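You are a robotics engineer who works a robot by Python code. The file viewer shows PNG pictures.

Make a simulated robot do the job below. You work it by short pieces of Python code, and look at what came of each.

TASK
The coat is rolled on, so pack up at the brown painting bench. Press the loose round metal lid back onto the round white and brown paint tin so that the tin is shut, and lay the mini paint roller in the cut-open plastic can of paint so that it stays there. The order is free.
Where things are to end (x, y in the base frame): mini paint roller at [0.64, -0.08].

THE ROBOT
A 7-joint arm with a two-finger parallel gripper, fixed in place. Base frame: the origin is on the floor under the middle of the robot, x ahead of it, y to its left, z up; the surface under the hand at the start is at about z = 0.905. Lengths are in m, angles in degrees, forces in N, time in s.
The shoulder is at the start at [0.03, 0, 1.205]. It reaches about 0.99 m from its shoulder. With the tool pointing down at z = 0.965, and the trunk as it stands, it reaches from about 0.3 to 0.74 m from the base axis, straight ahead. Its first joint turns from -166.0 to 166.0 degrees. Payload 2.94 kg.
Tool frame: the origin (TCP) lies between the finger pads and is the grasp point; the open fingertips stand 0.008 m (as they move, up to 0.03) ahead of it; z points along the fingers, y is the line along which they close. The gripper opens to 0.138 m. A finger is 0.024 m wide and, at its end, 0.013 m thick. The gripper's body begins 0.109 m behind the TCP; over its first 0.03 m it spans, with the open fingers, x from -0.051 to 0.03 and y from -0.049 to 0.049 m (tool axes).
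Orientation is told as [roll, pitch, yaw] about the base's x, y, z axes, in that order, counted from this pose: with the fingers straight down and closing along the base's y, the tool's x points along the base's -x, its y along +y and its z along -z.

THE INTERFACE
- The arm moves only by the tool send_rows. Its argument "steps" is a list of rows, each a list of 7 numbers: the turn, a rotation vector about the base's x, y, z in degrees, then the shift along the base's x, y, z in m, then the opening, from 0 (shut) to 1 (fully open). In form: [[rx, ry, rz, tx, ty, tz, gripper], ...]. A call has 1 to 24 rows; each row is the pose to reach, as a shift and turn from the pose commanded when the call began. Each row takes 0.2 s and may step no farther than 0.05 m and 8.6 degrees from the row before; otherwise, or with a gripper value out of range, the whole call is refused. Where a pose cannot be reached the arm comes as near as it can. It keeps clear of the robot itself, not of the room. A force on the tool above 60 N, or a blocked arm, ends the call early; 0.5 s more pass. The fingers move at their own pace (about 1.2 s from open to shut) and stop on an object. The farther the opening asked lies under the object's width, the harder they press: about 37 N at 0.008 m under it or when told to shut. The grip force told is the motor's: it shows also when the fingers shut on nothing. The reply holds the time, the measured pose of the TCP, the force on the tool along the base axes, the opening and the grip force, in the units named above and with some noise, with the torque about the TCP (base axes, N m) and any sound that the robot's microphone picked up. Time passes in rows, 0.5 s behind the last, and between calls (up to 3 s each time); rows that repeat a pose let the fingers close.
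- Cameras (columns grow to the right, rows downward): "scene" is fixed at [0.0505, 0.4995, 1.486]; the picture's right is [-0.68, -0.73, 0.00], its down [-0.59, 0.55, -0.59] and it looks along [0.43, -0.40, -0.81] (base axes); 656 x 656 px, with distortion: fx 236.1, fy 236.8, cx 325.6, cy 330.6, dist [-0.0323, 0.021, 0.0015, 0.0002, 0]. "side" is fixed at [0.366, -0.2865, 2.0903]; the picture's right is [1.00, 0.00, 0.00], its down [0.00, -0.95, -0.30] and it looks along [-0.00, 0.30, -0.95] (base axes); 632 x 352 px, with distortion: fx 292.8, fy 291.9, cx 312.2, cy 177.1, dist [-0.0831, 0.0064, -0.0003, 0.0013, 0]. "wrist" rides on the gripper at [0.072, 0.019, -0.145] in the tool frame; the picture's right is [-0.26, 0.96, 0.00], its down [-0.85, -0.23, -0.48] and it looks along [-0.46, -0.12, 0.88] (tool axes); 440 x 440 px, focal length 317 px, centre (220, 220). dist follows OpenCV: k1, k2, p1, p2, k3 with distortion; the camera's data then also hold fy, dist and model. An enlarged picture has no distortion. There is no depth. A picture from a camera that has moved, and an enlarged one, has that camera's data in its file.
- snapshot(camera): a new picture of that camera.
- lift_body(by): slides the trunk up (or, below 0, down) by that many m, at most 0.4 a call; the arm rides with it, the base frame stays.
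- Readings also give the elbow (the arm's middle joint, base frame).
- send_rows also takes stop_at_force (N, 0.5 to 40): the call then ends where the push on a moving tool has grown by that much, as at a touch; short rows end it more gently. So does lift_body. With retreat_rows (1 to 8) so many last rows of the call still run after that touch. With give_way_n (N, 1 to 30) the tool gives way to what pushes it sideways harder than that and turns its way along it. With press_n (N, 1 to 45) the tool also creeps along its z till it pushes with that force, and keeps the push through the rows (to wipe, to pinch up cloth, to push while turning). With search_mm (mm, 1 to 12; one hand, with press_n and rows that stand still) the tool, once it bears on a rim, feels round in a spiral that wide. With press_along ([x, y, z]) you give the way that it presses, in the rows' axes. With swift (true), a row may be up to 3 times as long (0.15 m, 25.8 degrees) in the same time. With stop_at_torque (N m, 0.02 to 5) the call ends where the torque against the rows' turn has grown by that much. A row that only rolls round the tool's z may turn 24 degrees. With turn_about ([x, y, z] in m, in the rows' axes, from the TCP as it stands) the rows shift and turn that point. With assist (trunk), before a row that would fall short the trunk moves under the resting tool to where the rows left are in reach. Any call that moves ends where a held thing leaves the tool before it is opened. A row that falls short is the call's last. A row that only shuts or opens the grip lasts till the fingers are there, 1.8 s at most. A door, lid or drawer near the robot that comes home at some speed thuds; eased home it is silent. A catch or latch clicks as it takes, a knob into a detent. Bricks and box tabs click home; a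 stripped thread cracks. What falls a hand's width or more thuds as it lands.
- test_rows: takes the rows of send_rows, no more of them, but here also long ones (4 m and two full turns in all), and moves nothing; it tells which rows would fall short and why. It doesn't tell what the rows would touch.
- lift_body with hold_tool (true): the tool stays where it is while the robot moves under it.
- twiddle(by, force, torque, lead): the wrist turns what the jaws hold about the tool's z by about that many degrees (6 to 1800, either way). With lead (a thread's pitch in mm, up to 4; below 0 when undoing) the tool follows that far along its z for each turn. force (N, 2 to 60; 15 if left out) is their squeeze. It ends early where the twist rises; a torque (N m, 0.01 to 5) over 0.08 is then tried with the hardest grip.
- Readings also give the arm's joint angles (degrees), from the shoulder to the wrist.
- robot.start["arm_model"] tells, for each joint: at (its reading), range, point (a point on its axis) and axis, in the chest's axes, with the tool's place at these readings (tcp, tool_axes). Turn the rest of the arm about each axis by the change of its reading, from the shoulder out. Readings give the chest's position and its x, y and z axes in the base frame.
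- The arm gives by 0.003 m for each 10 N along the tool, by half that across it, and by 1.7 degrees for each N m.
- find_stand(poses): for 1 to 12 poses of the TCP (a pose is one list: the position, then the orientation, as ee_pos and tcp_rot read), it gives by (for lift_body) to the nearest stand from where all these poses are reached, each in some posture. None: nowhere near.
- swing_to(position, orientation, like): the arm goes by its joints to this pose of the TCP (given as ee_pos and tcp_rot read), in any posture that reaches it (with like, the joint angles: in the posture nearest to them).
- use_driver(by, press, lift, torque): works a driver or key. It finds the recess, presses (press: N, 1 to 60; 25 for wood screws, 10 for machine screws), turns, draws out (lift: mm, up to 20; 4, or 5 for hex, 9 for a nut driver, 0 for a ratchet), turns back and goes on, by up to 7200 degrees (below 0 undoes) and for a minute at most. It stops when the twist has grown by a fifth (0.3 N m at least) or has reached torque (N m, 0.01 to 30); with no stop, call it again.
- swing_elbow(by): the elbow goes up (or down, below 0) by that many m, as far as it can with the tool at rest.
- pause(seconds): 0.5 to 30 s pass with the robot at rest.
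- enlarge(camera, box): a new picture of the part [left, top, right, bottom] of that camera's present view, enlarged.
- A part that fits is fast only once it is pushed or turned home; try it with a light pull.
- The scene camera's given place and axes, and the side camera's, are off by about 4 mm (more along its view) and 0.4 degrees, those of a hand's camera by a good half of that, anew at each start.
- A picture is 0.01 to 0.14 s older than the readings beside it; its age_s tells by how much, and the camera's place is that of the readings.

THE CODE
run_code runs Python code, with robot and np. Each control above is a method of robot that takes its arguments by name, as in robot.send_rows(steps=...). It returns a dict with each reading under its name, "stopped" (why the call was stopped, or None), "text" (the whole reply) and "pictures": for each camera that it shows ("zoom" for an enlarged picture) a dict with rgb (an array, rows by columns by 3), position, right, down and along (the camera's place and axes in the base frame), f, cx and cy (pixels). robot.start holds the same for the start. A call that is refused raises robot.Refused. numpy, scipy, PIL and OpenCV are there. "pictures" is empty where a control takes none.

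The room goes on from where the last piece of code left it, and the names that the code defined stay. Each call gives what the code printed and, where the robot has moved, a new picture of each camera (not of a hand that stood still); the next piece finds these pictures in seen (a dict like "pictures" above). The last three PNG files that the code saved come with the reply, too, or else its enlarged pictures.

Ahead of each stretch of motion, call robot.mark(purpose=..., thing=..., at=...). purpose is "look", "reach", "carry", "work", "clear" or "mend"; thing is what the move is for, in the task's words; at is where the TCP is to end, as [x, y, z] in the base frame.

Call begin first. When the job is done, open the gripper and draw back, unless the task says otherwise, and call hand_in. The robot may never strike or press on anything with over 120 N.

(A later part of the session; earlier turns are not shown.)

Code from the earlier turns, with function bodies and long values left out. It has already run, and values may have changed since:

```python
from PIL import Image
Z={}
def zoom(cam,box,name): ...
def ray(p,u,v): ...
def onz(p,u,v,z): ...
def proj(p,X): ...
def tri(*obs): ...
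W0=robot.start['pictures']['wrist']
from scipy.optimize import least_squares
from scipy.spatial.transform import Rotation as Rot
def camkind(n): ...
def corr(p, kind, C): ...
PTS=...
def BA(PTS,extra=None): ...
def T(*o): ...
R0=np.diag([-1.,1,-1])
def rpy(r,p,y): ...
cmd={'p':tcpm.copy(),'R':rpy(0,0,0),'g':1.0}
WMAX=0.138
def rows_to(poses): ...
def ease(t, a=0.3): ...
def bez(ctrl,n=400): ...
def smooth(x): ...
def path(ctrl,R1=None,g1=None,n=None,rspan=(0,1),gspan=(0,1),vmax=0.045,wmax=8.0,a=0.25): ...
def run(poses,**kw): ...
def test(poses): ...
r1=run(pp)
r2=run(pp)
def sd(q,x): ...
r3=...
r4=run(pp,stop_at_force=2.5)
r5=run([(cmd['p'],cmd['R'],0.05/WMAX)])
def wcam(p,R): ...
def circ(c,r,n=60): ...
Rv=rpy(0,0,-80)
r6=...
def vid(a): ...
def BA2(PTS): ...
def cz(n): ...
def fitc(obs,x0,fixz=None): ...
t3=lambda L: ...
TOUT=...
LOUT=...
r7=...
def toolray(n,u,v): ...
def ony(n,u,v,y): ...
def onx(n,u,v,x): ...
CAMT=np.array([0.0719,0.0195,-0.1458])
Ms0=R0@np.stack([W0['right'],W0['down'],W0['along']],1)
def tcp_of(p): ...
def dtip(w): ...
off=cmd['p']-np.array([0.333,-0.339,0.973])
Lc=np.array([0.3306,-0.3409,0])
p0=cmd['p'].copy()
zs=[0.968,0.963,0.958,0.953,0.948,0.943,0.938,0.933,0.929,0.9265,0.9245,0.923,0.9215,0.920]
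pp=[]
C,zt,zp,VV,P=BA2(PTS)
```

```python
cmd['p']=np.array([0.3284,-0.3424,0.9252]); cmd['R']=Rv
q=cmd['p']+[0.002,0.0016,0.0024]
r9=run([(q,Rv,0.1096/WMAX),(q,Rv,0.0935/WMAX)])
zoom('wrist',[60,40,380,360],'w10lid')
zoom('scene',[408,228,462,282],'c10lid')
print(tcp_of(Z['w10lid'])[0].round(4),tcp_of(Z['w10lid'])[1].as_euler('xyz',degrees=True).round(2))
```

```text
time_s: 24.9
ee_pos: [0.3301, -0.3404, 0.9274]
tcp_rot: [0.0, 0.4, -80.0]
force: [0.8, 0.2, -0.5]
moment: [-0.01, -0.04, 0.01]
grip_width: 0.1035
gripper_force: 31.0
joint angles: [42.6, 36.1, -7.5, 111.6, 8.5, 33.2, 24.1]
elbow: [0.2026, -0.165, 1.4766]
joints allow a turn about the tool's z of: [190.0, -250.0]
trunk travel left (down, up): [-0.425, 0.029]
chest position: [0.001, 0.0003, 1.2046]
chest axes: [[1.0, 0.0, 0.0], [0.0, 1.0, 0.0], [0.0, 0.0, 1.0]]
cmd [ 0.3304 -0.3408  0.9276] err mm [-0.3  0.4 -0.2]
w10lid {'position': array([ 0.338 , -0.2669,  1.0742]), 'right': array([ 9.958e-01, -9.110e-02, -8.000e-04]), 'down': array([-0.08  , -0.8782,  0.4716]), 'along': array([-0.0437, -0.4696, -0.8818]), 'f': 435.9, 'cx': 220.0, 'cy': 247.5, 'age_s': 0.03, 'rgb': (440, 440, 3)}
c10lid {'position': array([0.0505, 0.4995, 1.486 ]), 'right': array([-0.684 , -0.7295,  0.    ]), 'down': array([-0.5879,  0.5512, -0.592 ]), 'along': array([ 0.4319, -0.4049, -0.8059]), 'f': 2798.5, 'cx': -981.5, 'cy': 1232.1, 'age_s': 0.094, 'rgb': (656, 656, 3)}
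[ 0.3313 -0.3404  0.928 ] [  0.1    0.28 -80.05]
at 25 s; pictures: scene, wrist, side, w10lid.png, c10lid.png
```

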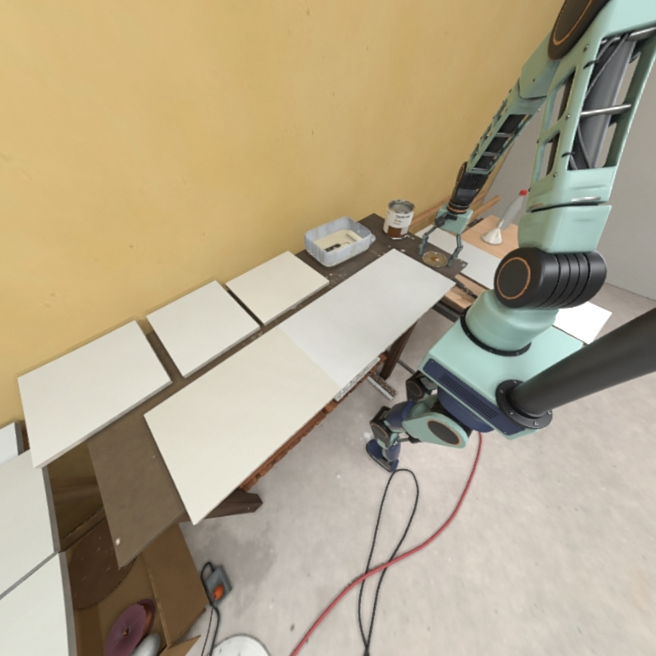

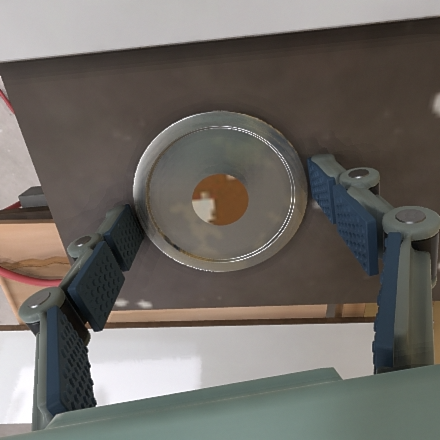

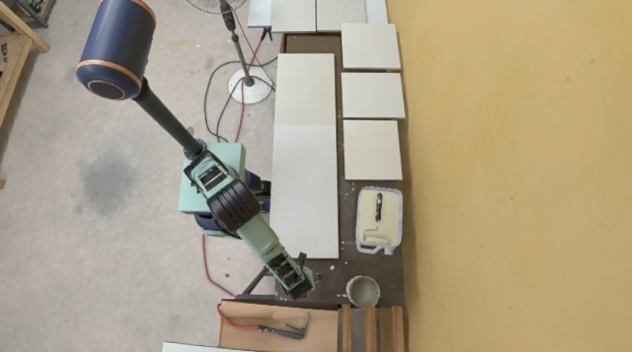

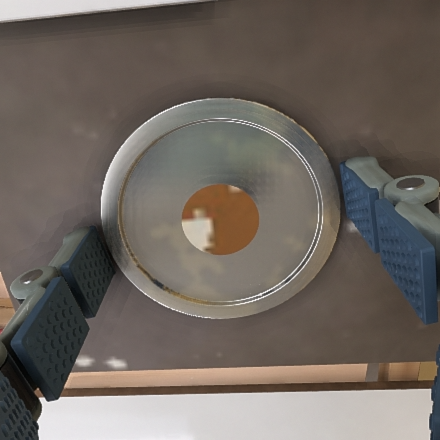

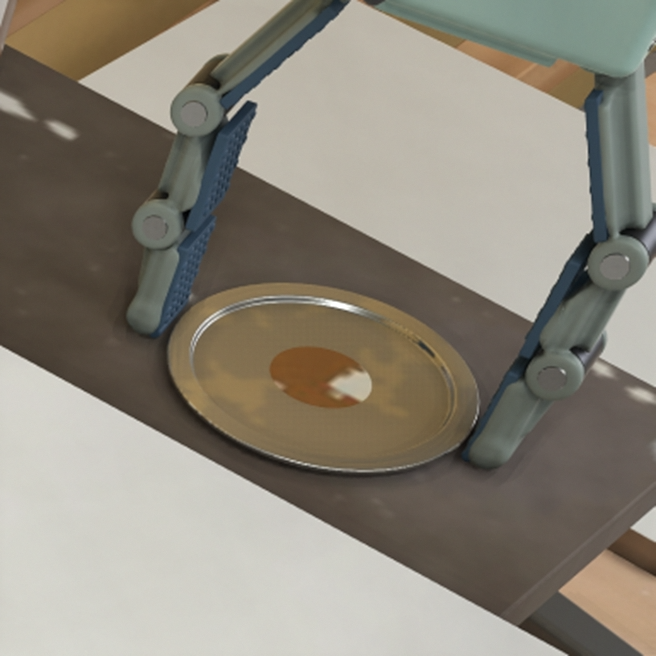

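```python
xo=fitc(TOUT,[.553,-.38,1.019,.054])
TIN=np.array([xo[0],xo[1],xo[2]])
GL=cmd['p'].copy()
lid_off=np.array([0.3306,-0.3407,0.9049])-np.array([0.3308,-0.3404,0.9277])  # lid bottom centre from TCP
preT=np.array([TIN[0],TIN[1],1.022+0.028])-lid_off
pp=path([GL+[0,0,0.17],[0.40,-0.352,1.13],preT+[-0.02,0.003,0.06],preT],Rv,None,vmax=0.032,a=0.3)
print(len(pp))
for p,R,g in pp: print(p.round(3), 'gap x',round(TIN[0]-.054-p[0]-.066,3),'over rim',round(p[2]-.0227-1.022,3))
t=test(pp)
if 'every row' in t['text']:
    robot.mark(purpose='carry',thing='round metal lid',at=[round(float(TIN[0]),3),round(float(TIN[1]),3),1.044])
    r10=run(pp)
    zoom('wrist',[60,40,380,360],'w11')
    zoom('scene',[372,180,428,236],'c11')
    zoom('side',[335,265,395,318],'s11')
    print(tcp_of(Z['w11'])[0].round(4),tcp_of(Z['w11'])[1].as_euler('xyz',degrees=True).round(2))
```

```text
[ 0.5526 -0.3787  1.021   0.0542] rms mm 0.58
15
[ 0.33  -0.341  0.933] gap x 0.102 over rim -0.112
[ 0.331 -0.341  0.949] gap x 0.102 over rim -0.096
[ 0.333 -0.341  0.972] gap x 0.1 over rim -0.072
[ 0.337 -0.342  1.001] gap x 0.096 over rim -0.043
[ 0.346 -0.343  1.031] gap x 0.087 over rim -0.014
[ 0.36  -0.346  1.059] gap x 0.073 over rim 0.014
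[ 0.38  -0.349  1.082] gap x 0.053 over rim 0.038
[ 0.405 -0.353  1.1  ] gap x 0.027 over rim 0.055
[ 0.434 -0.358  1.11 ] gap x -0.002 over rim 0.065
[ 0.465 -0.363  1.114] gap x -0.032 over rim 0.069
[ 0.495 -0.369  1.112] gap x -0.063 over rim 0.067
[ 0.523 -0.373  1.103] gap x -0.09 over rim 0.059
[ 0.542 -0.377  1.09 ] gap x -0.109 over rim 0.045
[ 0.551 -0.378  1.078] gap x -0.118 over rim 0.033
[ 0.553 -0.378  1.073] gap x -0.12 over rim 0.028
every row is in reach
time_s: 28.3
ee_pos: [0.5538, -0.3764, 1.0731]
tcp_rot: [-0.1, 0.4, -80.1]
force: [0.4, -0.3, -0.3]
moment: [0.01, 0.0, -0.02]
grip_width: 0.1035
gripper_force: 31.7
joint angles: [31.7, 50.7, -8.7, 55.3, 7.1, 74.7, 40.9]
elbow: [0.2828, -0.1618, 1.4062]
joints allow a turn about the tool's z of: [140.0, -230.0]
trunk travel left (down, up): [-0.425, 0.029]
chest position: [0.0011, 0.0002, 1.2046]
chest axes: [[1.0, 0.0, -0.0001], [0.0, 1.0, 0.0001], [0.0001, -0.0001, 1.0]]
cmd [ 0.5528 -0.3784  1.0728] err mm [1.  2.  0.3]
w11 {'position': array([ 0.5612, -0.3015,  1.2188]), 'right': array([ 0.9959, -0.0908, -0.0039]), 'down': array([-0.0784, -0.8787,  0.4709]), 'along': array([-0.0463, -0.4687, -0.8821]), 'f': 435.9, 'cx': 220.0, 'cy': 247.5, 'age_s': 0.037, 'rgb': (440, 440, 3)}
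c11 {'position': array([0.0505, 0.4995, 1.486 ]), 'right': array([-0.684 , -0.7295,  0.    ]), 'down': array([-0.5879,  0.5512, -0.592 ]), 'along': array([ 0.4319, -0.4049, -0.8059]), 'f': 2697.6, 'cx': -531.8, 'cy': 1742.0, 'age_s': 0.035, 'rgb': (656, 656, 3)}
s11 {'position': array([ 0.366 , -0.2865,  2.0903]), 'right': array([1.    , 0.0025, 0.    ]), 'down': array([ 0.0024, -0.955 , -0.2966]), 'along': array([-8.000e-04,  2.966e-01, -9.550e-01]), 'f': 1825.0, 'cx': -20.1, 'cy': -554.2, 'age_s': 0.067, 'rgb': (351, 632, 3)}
[ 0.5541 -0.3748  1.0726] [-6.000e-02  3.600e-01 -8.004e+01]
at 28 s; pictures: scene, wrist, side, w11.png, c11.png, s11.png
```

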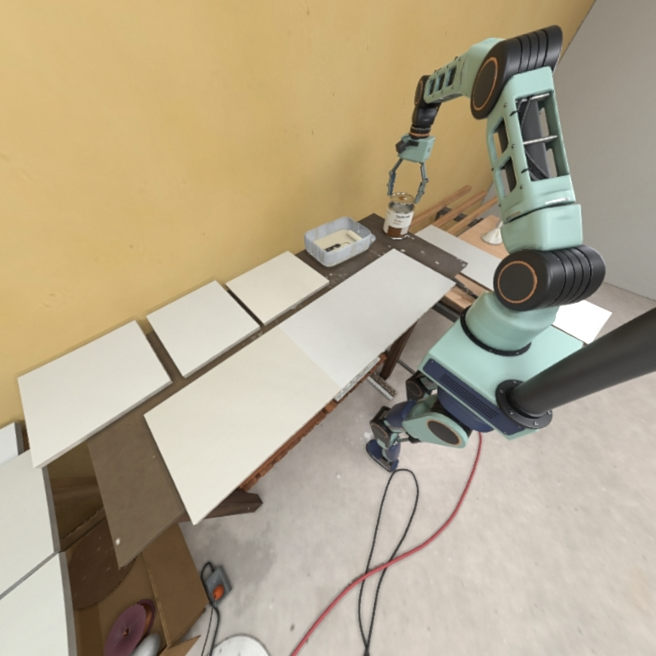

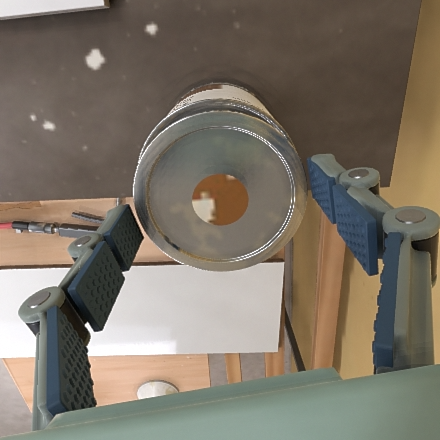

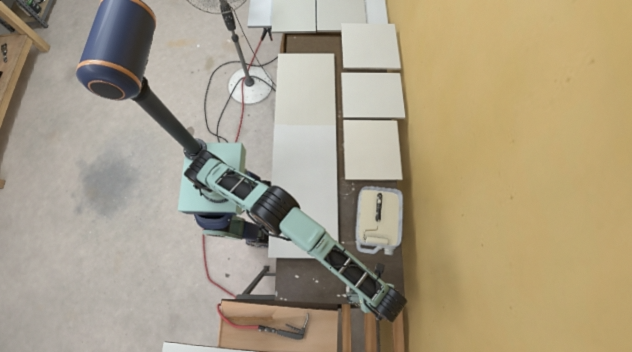

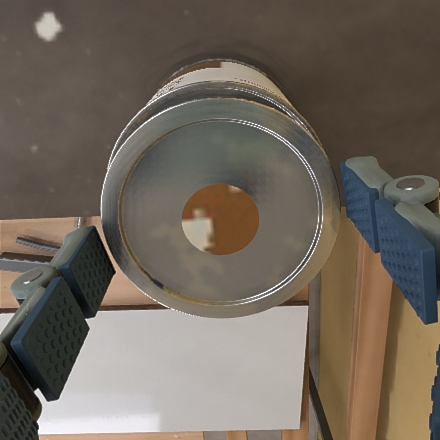

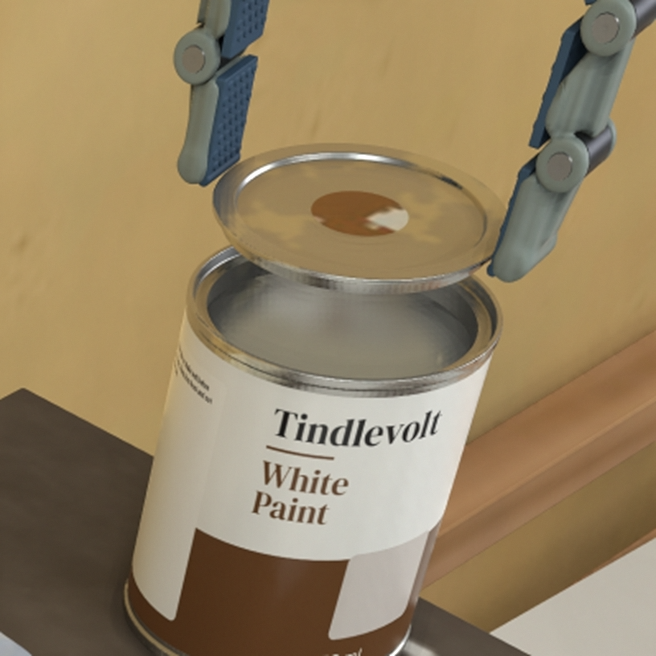

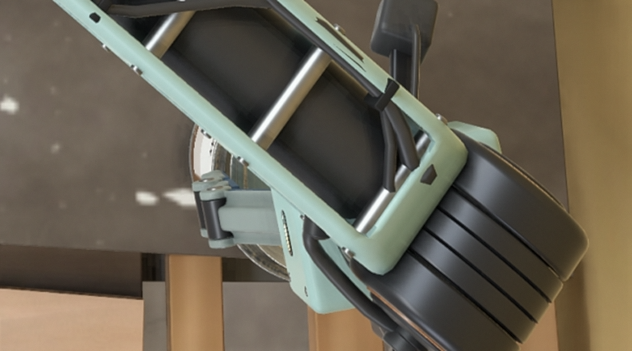

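```python
Z['W11']=seen['wrist']
print(tcp_of(Z['W11'])[0].round(4))
zoom('wrist',[20,0,180,160],'w11sp')
zoom('wrist',[125,60,315,250],'w11rim')
Image.fromarray(Z['w11rim']['rgb'][20:280]).resize((1320,780),Image.BICUBIC).save('t.png')
print(tcp_of(Z['w11rim'])[0].round(4))
```

```text
[ 0.5541 -0.3748  1.0726]
w11sp {'position': array([ 0.5612, -0.3015,  1.2188]), 'right': array([ 0.9959, -0.0908, -0.0039]), 'down': array([-0.0784, -0.8787,  0.4709]), 'along': array([-0.0463, -0.4687, -0.8821]), 'f': 871.8, 'cx': 550.0, 'cy': 605.0, 'age_s': 0.037, 'rgb': (440, 440, 3)}
w11rim {'position': array([ 0.5612, -0.3015,  1.2188]), 'right': array([ 0.9959, -0.0908, -0.0039]), 'down': array([-0.0784, -0.8787,  0.4709]), 'along': array([-0.0463, -0.4687, -0.8821]), 'f': 734.2, 'cx': 220.0, 'cy': 370.5, 'age_s': 0.037, 'rgb': (440, 440, 3)}
[ 0.5541 -0.3748  1.0726]
at 28 s; pictures: w11sp.png, w11rim.png, t.png
```

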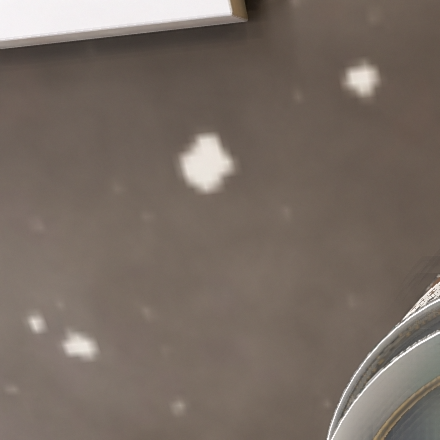

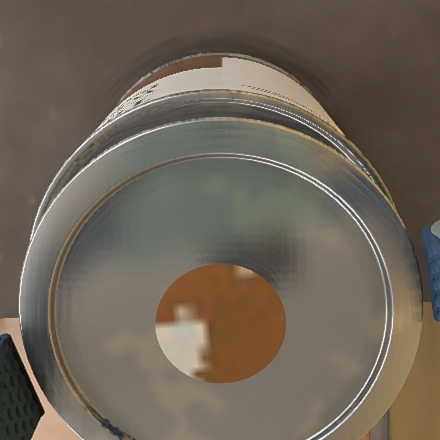

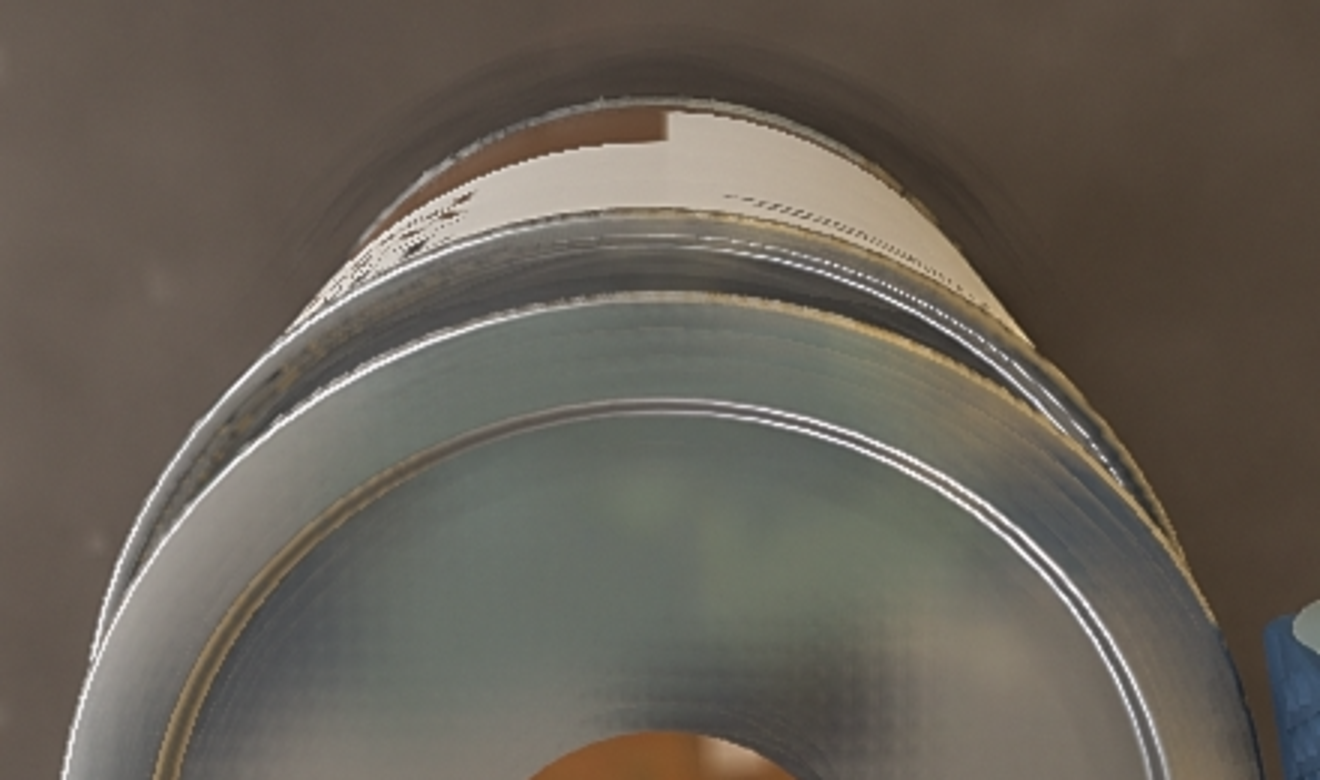

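```python
PTS['A']+=[('w11sp',206,163)];PTS['B']+=[('w11sp',361,79)]
PTS['lid2']=[('w11rim',220.5,323.5),('c11',360,213)]
PTS['lab']=[('w11rim',222,67),('c11',196,528),('c7tin',161,464),('w7tin',208,11.5),('w_tin',180,198)]
C,zt,zp,VV,P=BA2(PTS)
print(P['lid2'],P['lid'],P['lab'])
u3=lambda L:[(u/3,v/3+20) for u,v in L]
TOUT['w11rim']=u3([(95,635),(125,545),(190,435),(285,335),(400,265),(520,225),(655,207),(790,225),(920,272),(1035,350),(1120,450),(1180,555)])
xo=fitc(TOUT,[.553,-.38,1.019,.054])
xo2=fitc({n:TOUT[n] for n in ('w11rim','w7tin')},[.553,-.38,1.019,.054])
xo3=fitc({n:TOUT[n] for n in ('w11rim',)},[.553,-.38,1.019,.054],fixz=xo[2])
L11={'w11':[(101,212),(116,158),(157,116),(220,98),(283,114),(326,154),(341,207),(327,259),(285,300),(221,318),(158,302),(117,263)],
 'w11rim':u3([(62,770),(110,630),(200,490),(330,380),(480,315),(655,290),(830,315),(980,380),(1120,485),(1215,620),(1262,770)]),
 'c11':[(213,200),(235,167),(290,147),(350,143),(430,158),(490,192),(490,258),(440,286),(380,293),(300,281),(240,249)]}
xl2=fitc(L11,[.553,-.377,1.052,.05])
print('lid - tin mm',((xl2-xo)[:3]*1000).round(1),((P['lid2']-xo[:3])*1000).round(1))
```

```text
B s_can [-0.4 -1.3]; D1 c_tin [1.4 0. ]; E2 c_can [ 1.2 -0.1]; lid c_lid [-1.3  0.1]; Lp c_fing [1.3 0.3]; b1 s_rol [ 0.9 -3.1]; S5 c8lid [ 1.5 -0. ]; lab w_tin [-1.3 -0.1]; 
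cost 34.58636375948507 zt 0.9049374523205992 +- 0.0009693269176423476 zp 0.9196016182099788
scene [-0.17 -0.1  -0.21] [-4.7 -5.1  6.1]
side [-0.35  0.23 -0.16] [0.8 1.1 1.6]
wrist [0.09 0.   0.09] [-0.1 -2.3  0.6]
(np.float64(0.261), np.float64(0.57), np.float64(1.176)) [ 0.01 -0.03  0.01] [-0.2  0.   0. ]
(np.float64(0.335), np.float64(-0.269), np.float64(1.072)) [0.02 0.07 0.01] [ 0.7 -0.   0.4]
(np.float64(0.34), np.float64(-0.266), np.float64(1.119)) [ 0.07 -0.01  0.01] [-0.3 -0.3 -0. ]
(np.float64(0.433), np.float64(-0.063), np.float64(1.354)) [0.01 0.03 0.05] [ 0.2 -0.6  0. ]
(np.float64(0.528), np.float64(-0.181), np.float64(1.262)) [-0.05 -0.04 -0.09] [-0.1  0.1 -0.4]
(np.float64(0.561), np.float64(-0.302), np.float64(1.219)) [-0.03 -0.    0.04] [-0.1  0.6 -0. ]
[ 0.55382785 -0.37489312  1.05204475] [ 0.3307411  -0.34005238  0.90699826] [ 0.55876181 -0.32560733  0.95722943]
[ 0.5527 -0.3785  1.0209  0.0541] rms mm 0.46
[ 0.5526 -0.3778  1.0227  0.0536] rms mm 0.22
[ 0.5525 -0.3779  1.019   0.0536] rms mm 0.12
[ 0.5539 -0.3767  1.0507  0.0502] rms mm 1.39
lid - tin mm [ 1.3  1.8 29.8] [ 1.2  3.6 31.2]
at 28 s; pictures: none, as the robot has not moved
```

```python
TINc=np.array([0.5526,-0.3780])
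Rl=rpy(0,-0.05,-80)
q=np.array([TINc[0]+0.0002,TINc[1]+0.0003,1.0505])
pp=path([q],Rv,None,n=5)
r11=run(pp)
zoom('wrist',[115,85,325,295],'w12')
zoom('scene',[376,186,424,234],'c12')
p,R=tcp_of(Z['w12']);print(p.round(4),R.as_euler('xyz',degrees=True).round(2))
Image.fromarray(Z['w12']['rgb']).resize((1320,1320),Image.BICUBIC).save('t.png')
```

```text
time_s: 29.5
ee_pos: [0.5528, -0.378, 1.0508]
tcp_rot: [-0.1, 0.4, -80.1]
force: [-0.9, 0.1, 0.2]
moment: [0.01, -0.02, 0.01]
grip_width: 0.1035
gripper_force: 30.7
joint angles: [31.8, 51.8, -8.6, 57.0, 7.3, 71.9, 40.7]
elbow: [0.2868, -0.1663, 1.3994]
joints allow a turn about the tool's z of: [140.0, -230.0]
trunk travel left (down, up): [-0.425, 0.029]
chest position: [0.0011, 0.0002, 1.2046]
chest axes: [[1.0, 0.0, -0.0001], [0.0, 1.0, 0.0001], [0.0001, -0.0001, 1.0]]
cmd [ 0.5528 -0.3777  1.0505] err mm [ 0.  -0.3  0.3]
w12 {'position': array([ 0.5622, -0.3027,  1.197 ]), 'right': array([ 0.9957, -0.0932, -0.0034]), 'down': array([-0.0806, -0.8783,  0.4713]), 'along': array([-0.047 , -0.469 , -0.8819]), 'f': 664.3, 'cx': 220.0, 'cy': 282.9, 'age_s': 0.017, 'rgb': (440, 440, 3)}
c12 {'position': array([0.0505, 0.4995, 1.486 ]), 'right': array([-0.684 , -0.7295,  0.    ]), 'down': array([-0.5879,  0.5512, -0.592 ]), 'along': array([ 0.4319, -0.4049, -0.8059]), 'f': 3147.1, 'cx': -675.1, 'cy': 1950.6, 'age_s': 0.082, 'rgb': (656, 656, 3)}
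[ 0.555  -0.3761  1.0508] [-4.000e-02  3.300e-01 -8.017e+01]
at 30 s; pictures: scene, wrist, side, w12.png, c12.png, t.png
```

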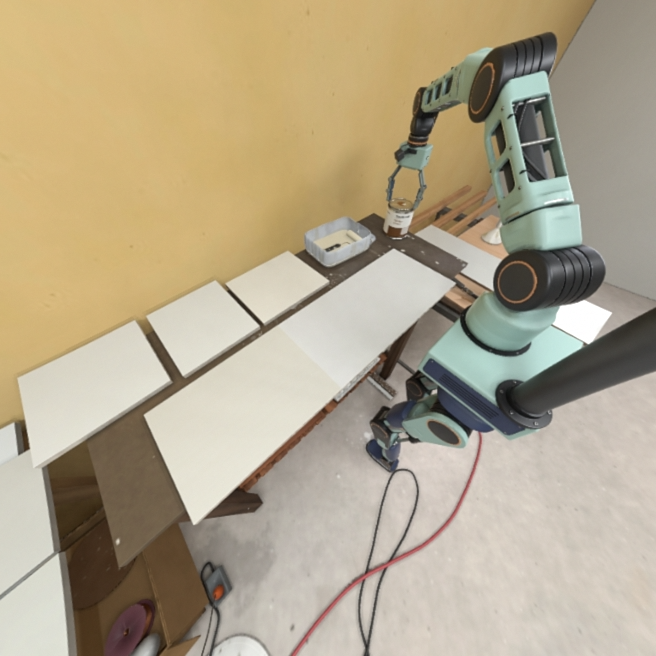

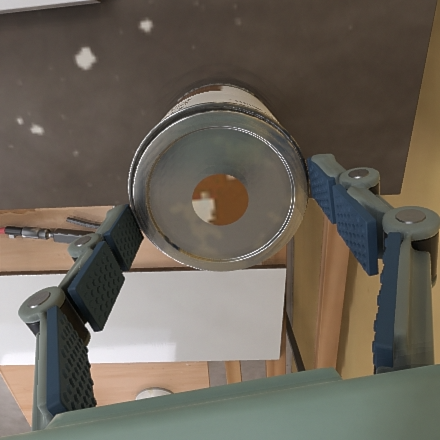

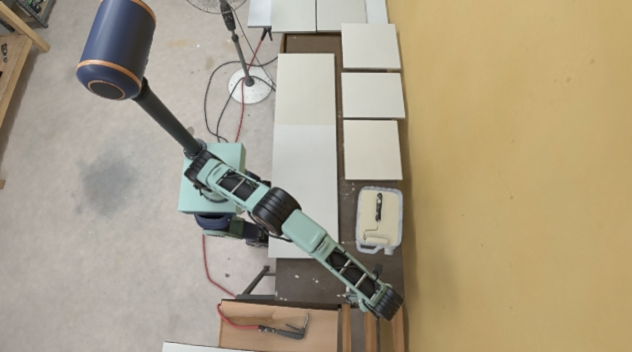

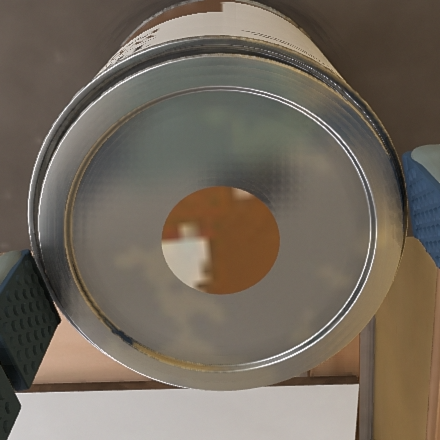

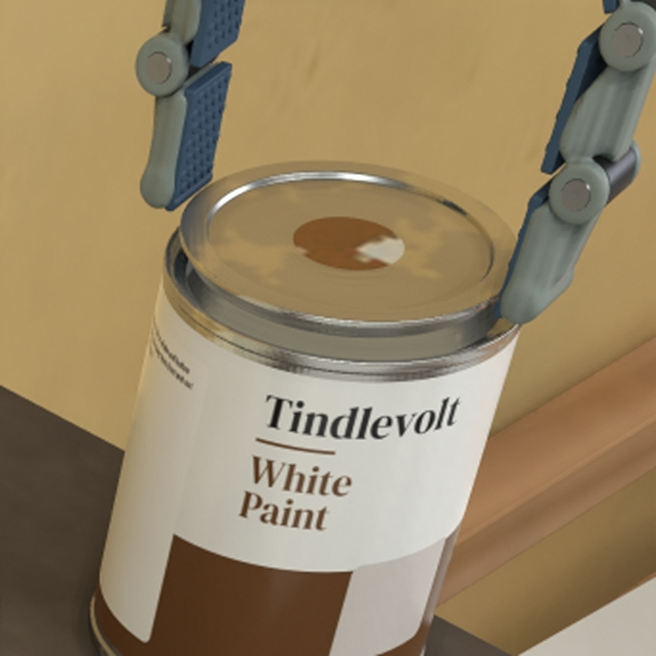

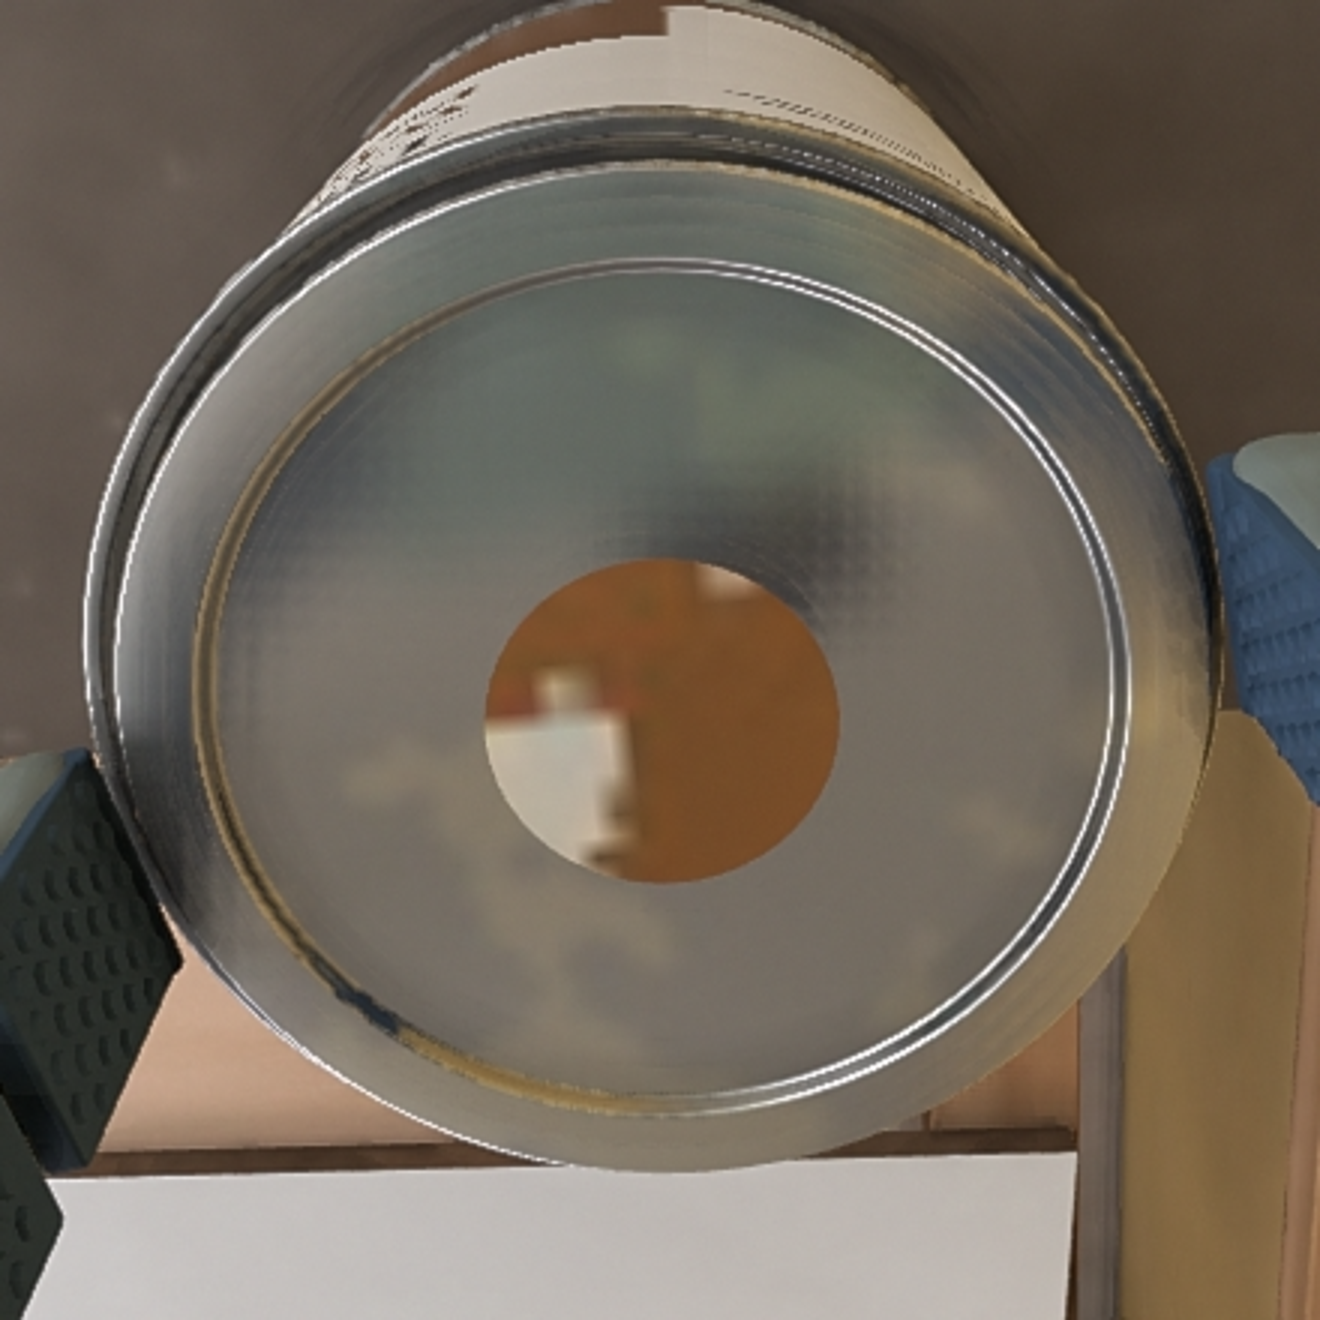

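```python
T12=t3([(82,640),(92,540),(135,420),(205,310),(290,232),(400,160),(520,121),(655,104),(790,121),(920,168),(1035,245),(1120,335),(1185,450),(1222,600),(1222,700)])
L12=t3([(113,680),(130,540),(190,405),(290,285),(400,212),(520,173),(655,158),(800,175),(930,225),(1040,305),(1140,430),(1195,560),(1212,690),(1195,810),(1130,945),(1000,1070),(830,1152),(660,1172),(500,1150),(330,1072),(200,955)])
def fitr(n,pts,x0,r=None,z=None):
    p=cz(n)
    f=lambda x:[np.linalg.norm(onz(p,u,v,x[2] if z is None else z)[:2]-x[:2])-(x[2] if r is None else r) for u,v in pts]
    s=least_squares(f,x0,x_scale=.001); print(s.x.round(4),round(np.std(s.fun)*1000,2)); return s.x
a=fitr('w12',T12,[.553,-.378,1.02],r=0.0537); b=fitr('w12',L12,[.553,-.378,1.03],r=0.0496); print((b-a)*1000)
a=fitr('w12',T12,[.553,-.378,.054],z=1.022); b=fitr('w12',L12,[.553,-.378,.05],z=1.0308); print((b-a)*1000)
print(T(('w12',662/3,721/3),('c12',349,243)))
# same lid fit while it lay on the bench
fitr('w9lid',LOUT['w9lid'],[.33,-.34,.908],r=0.0496); fitr('w8lid',LOUT['w8lid'],[.33,-.34,.908],r=0.0496)
print(onz(cz('w12'),667/3,35/3,P['lab'][2]),P['lab'])
```

```text
[ 0.554  -0.3775  1.0219] 0.16
[ 0.5547 -0.3761  1.0313] 0.35
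[0.79616323 1.36268914 9.43900274]
[ 0.554  -0.3774  0.0537] 0.16
[ 0.5547 -0.3763  0.0498] 0.35
[ 0.76650308  1.07034972 -3.90633223]
(array([ 0.5543, -0.3762,  1.0298]), [0.0008, 0.0008])
[ 0.3307 -0.3413  0.9069] 0.17
[ 0.3307 -0.3408  0.9074] 0.28
[ 0.56014743 -0.3251714   0.95722943] [ 0.55876181 -0.32560733  0.95722943]
at 30 s; pictures: none, as the robot has not moved
```

```python
p0=cmd['p'].copy(); d=np.array([-0.0007,-0.0010,0])
pp=[(p0+d*min(1,(i+1)/2)+[0,0,-dz],Rv,cmd['g']) for i,dz in enumerate([0.0015,0.003,0.0045,0.006,0.0075,0.009,0.0105,0.012])]
pl_xy=(p0+d)[:2].copy()
r12=run(pp,stop_at_force=3)
zoom('wrist',[115,85,325,295],'w13')
zoom('scene',[376,186,424,234],'c13')
p,R=tcp_of(Z['w13']);print(p.round(4),R.as_euler('xyz',degrees=True).round(2))
Image.fromarray(Z['w13']['rgb']).resize((1320,1320),Image.BICUBIC).save('t.png')
```

```text
time_s: 31.2
ee_pos: [0.5522, -0.3785, 1.0464]
tcp_rot: [0.0, 0.4, -80.1]
force: [0.7, -0.1, 0.5]
moment: [0.05, -0.03, 0.02]
grip_width: 0.1035
gripper_force: 31.0
joint angles: [31.9, 52.1, -8.6, 57.2, 7.4, 71.5, 40.5]
elbow: [0.286, -0.1673, 1.397]
joints allow a turn about the tool's z of: [150.0, -230.0]
trunk travel left (down, up): [-0.425, 0.029]
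chest position: [0.0009, 0.0003, 1.2046]
chest axes: [[1.0, 0.0, 0.0001], [0.0, 1.0, 0.0], [-0.0001, 0.0, 1.0]]
stopped in row 6: the force on the tool changed by as much as was asked; the commanded pose now lies on the row's line, as far along as the tool got
cmd [ 0.5522 -0.3785  1.0464] err mm [0. 0. 0.]
w13 {'position': array([ 0.5605, -0.3048,  1.1932]), 'right': array([ 0.9959, -0.0906, -0.0017]), 'down': array([-0.0792, -0.879 ,  0.4701]), 'along': array([-0.0441, -0.468 , -0.8826]), 'f': 664.3, 'cx': 220.0, 'cy': 282.9, 'age_s': 0.029, 'rgb': (440, 440, 3)}
c13 {'position': array([0.0505, 0.4995, 1.486 ]), 'right': array([-0.684 , -0.7295,  0.    ]), 'down': array([-0.5879,  0.5512, -0.592 ]), 'along': array([ 0.4319, -0.4049, -0.8059]), 'f': 3147.1, 'cx': -675.1, 'cy': 1950.6, 'age_s': 0.06, 'rgb': (656, 656, 3)}
[ 0.5538 -0.378   1.0469] [ 7.000e-02  3.800e-01 -8.002e+01]
at 31 s; pictures: scene, wrist, side, w13.png, c13.png, t.png
```

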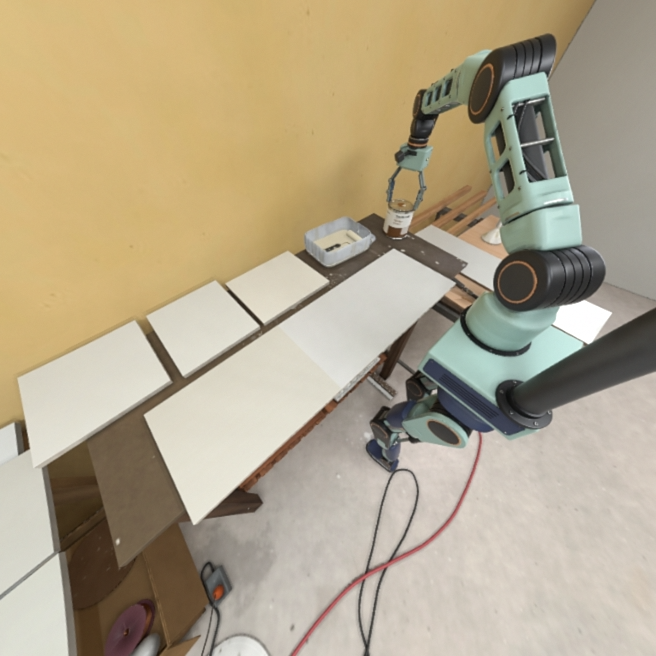

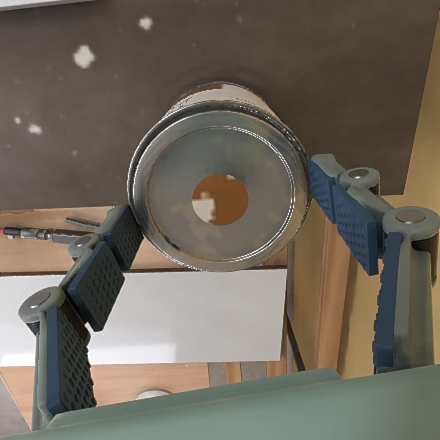

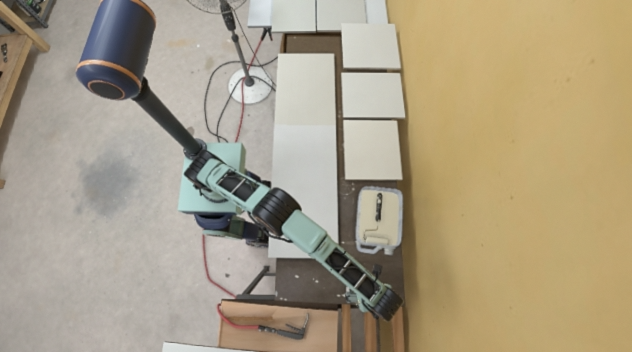

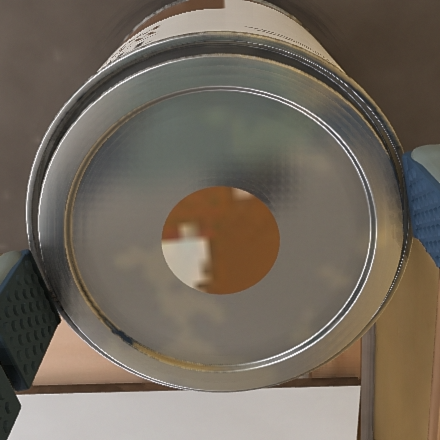

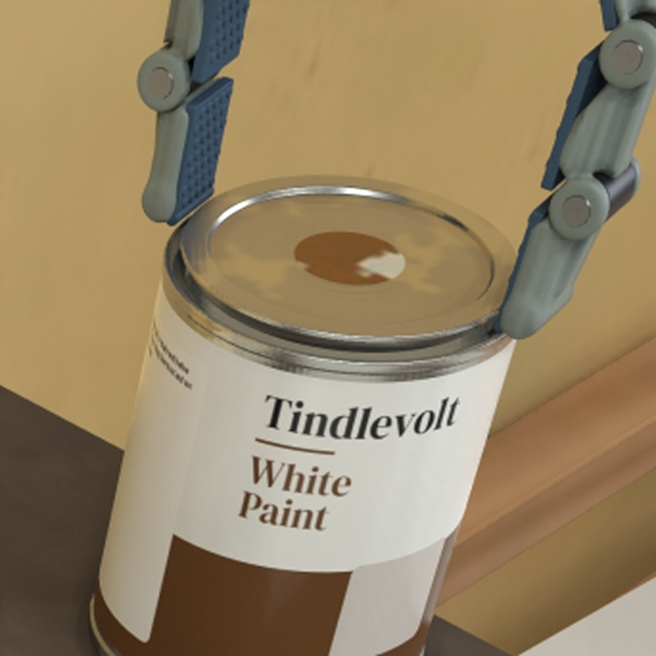

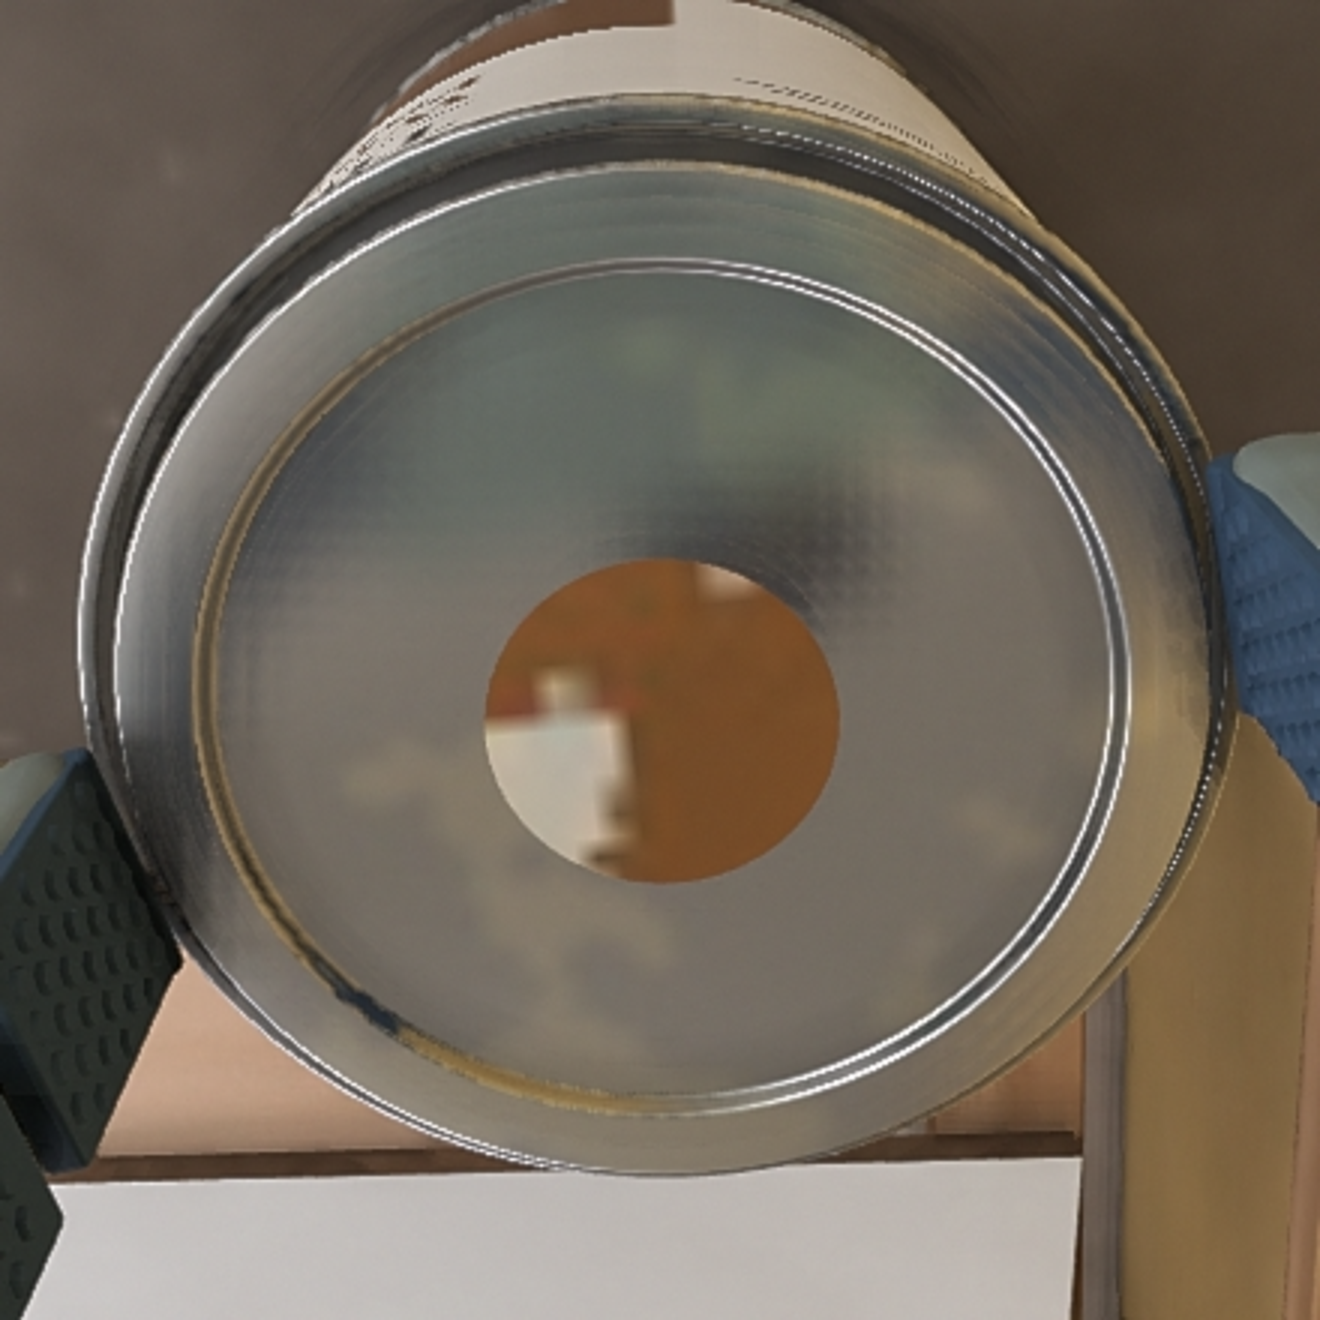

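```python
T13=t3([(76,650),(88,535),(130,415),(200,305),(290,218),(400,148),(520,110),(660,92),(790,108),(920,153),(1040,225),(1125,315),(1195,435),(1236,720),(1205,835),(1130,965),(1080,1020),(940,1113),(820,1157),(670,1178),(500,1158),(330,1085),(200,972)])
a=fitr('w13',T13,[.553,-.378,1.02],r=0.0537); b=fitr('w13',L12,[.553,-.378,1.03],r=0.0496); print((b-a)*1000)
print(T(('w13',662/3,721/3),('c13',350,258)))
```

```text
[ 0.5535 -0.378   1.0226] 0.23
[ 0.5536 -0.378   1.0274] 0.35
[ 0.05385752 -0.00624656  4.70590703]
(array([ 0.5534, -0.3781,  1.0252]), [0.0004, 0.0004])
at 31 s; pictures: none, as the robot has not moved
```

```python
cmd['R']=Rv; cmd['p']=np.array([pl_xy[0],pl_xy[1],1.0465])
p0=cmd['p'].copy()
robot.mark(purpose='work',thing='round metal lid',at=[0.552,-0.379,1.051])
pp=[(p0,Rv,0.116/WMAX),(p0+[0,0,0.008],Rv,0.116/WMAX),(p0+[0,0,0.016],Rv,0.110/WMAX),(p0+[0,0,0.020],Rv,0.085/WMAX),(p0+[0,0,0.020],Rv,0.0)]
r13=run(pp)
zoom('wrist',[115,75,325,285],'w14')
zoom('scene',[376,186,424,234],'c14')
p,R=tcp_of(Z['w14']);print(p.round(4),R.as_euler('xyz',degrees=True).round(2))
Image.fromarray(Z['w14']['rgb']).resize((1320,1320),Image.BICUBIC).save('t.png')
```

```text
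time_s: 33.4
ee_pos: [0.5518, -0.3789, 1.0672]
tcp_rot: [0.1, 0.3, -80.0]
force: [-0.9, 0.5, -0.9]
moment: [0.04, -0.01, 0.01]
grip_width: 0.0001
gripper_force: 21.9
joint angles: [31.9, 50.9, -8.7, 56.0, 7.3, 73.8, 40.6]
elbow: [0.2832, -0.1632, 1.403]
joints allow a turn about the tool's z of: [140.0, -230.0]
trunk travel left (down, up): [-0.425, 0.029]
chest position: [0.001, 0.0003, 1.2046]
chest axes: [[1.0, 0.0, 0.0], [0.0, 1.0, 0.0], [0.0, 0.0, 1.0]]
cmd [ 0.5521 -0.3787  1.0665] err mm [-0.3 -0.2  0.7]
w14 {'position': array([ 0.5588, -0.3031,  1.212 ]), 'right': array([ 0.9958, -0.0915, -0.0018]), 'down': array([-0.0799, -0.879 ,  0.4699]), 'along': array([-0.0445, -0.4678, -0.8827]), 'f': 664.3, 'cx': 220.0, 'cy': 303.8, 'age_s': 0.039, 'rgb': (440, 440, 3)}
c14 {'position': array([0.0505, 0.4995, 1.486 ]), 'right': array([-0.684 , -0.7295,  0.    ]), 'down': array([-0.5879,  0.5512, -0.592 ]), 'along': array([ 0.4319, -0.4049, -0.8059]), 'f': 3147.1, 'cx': -675.1, 'cy': 1950.6, 'age_s': 0.037, 'rgb': (656, 656, 3)}
[ 0.552  -0.3763  1.0657] [ 7.000e-02  3.900e-01 -8.007e+01]
at 33 s; pictures: scene, wrist, side, w14.png, c14.png, t.png
```

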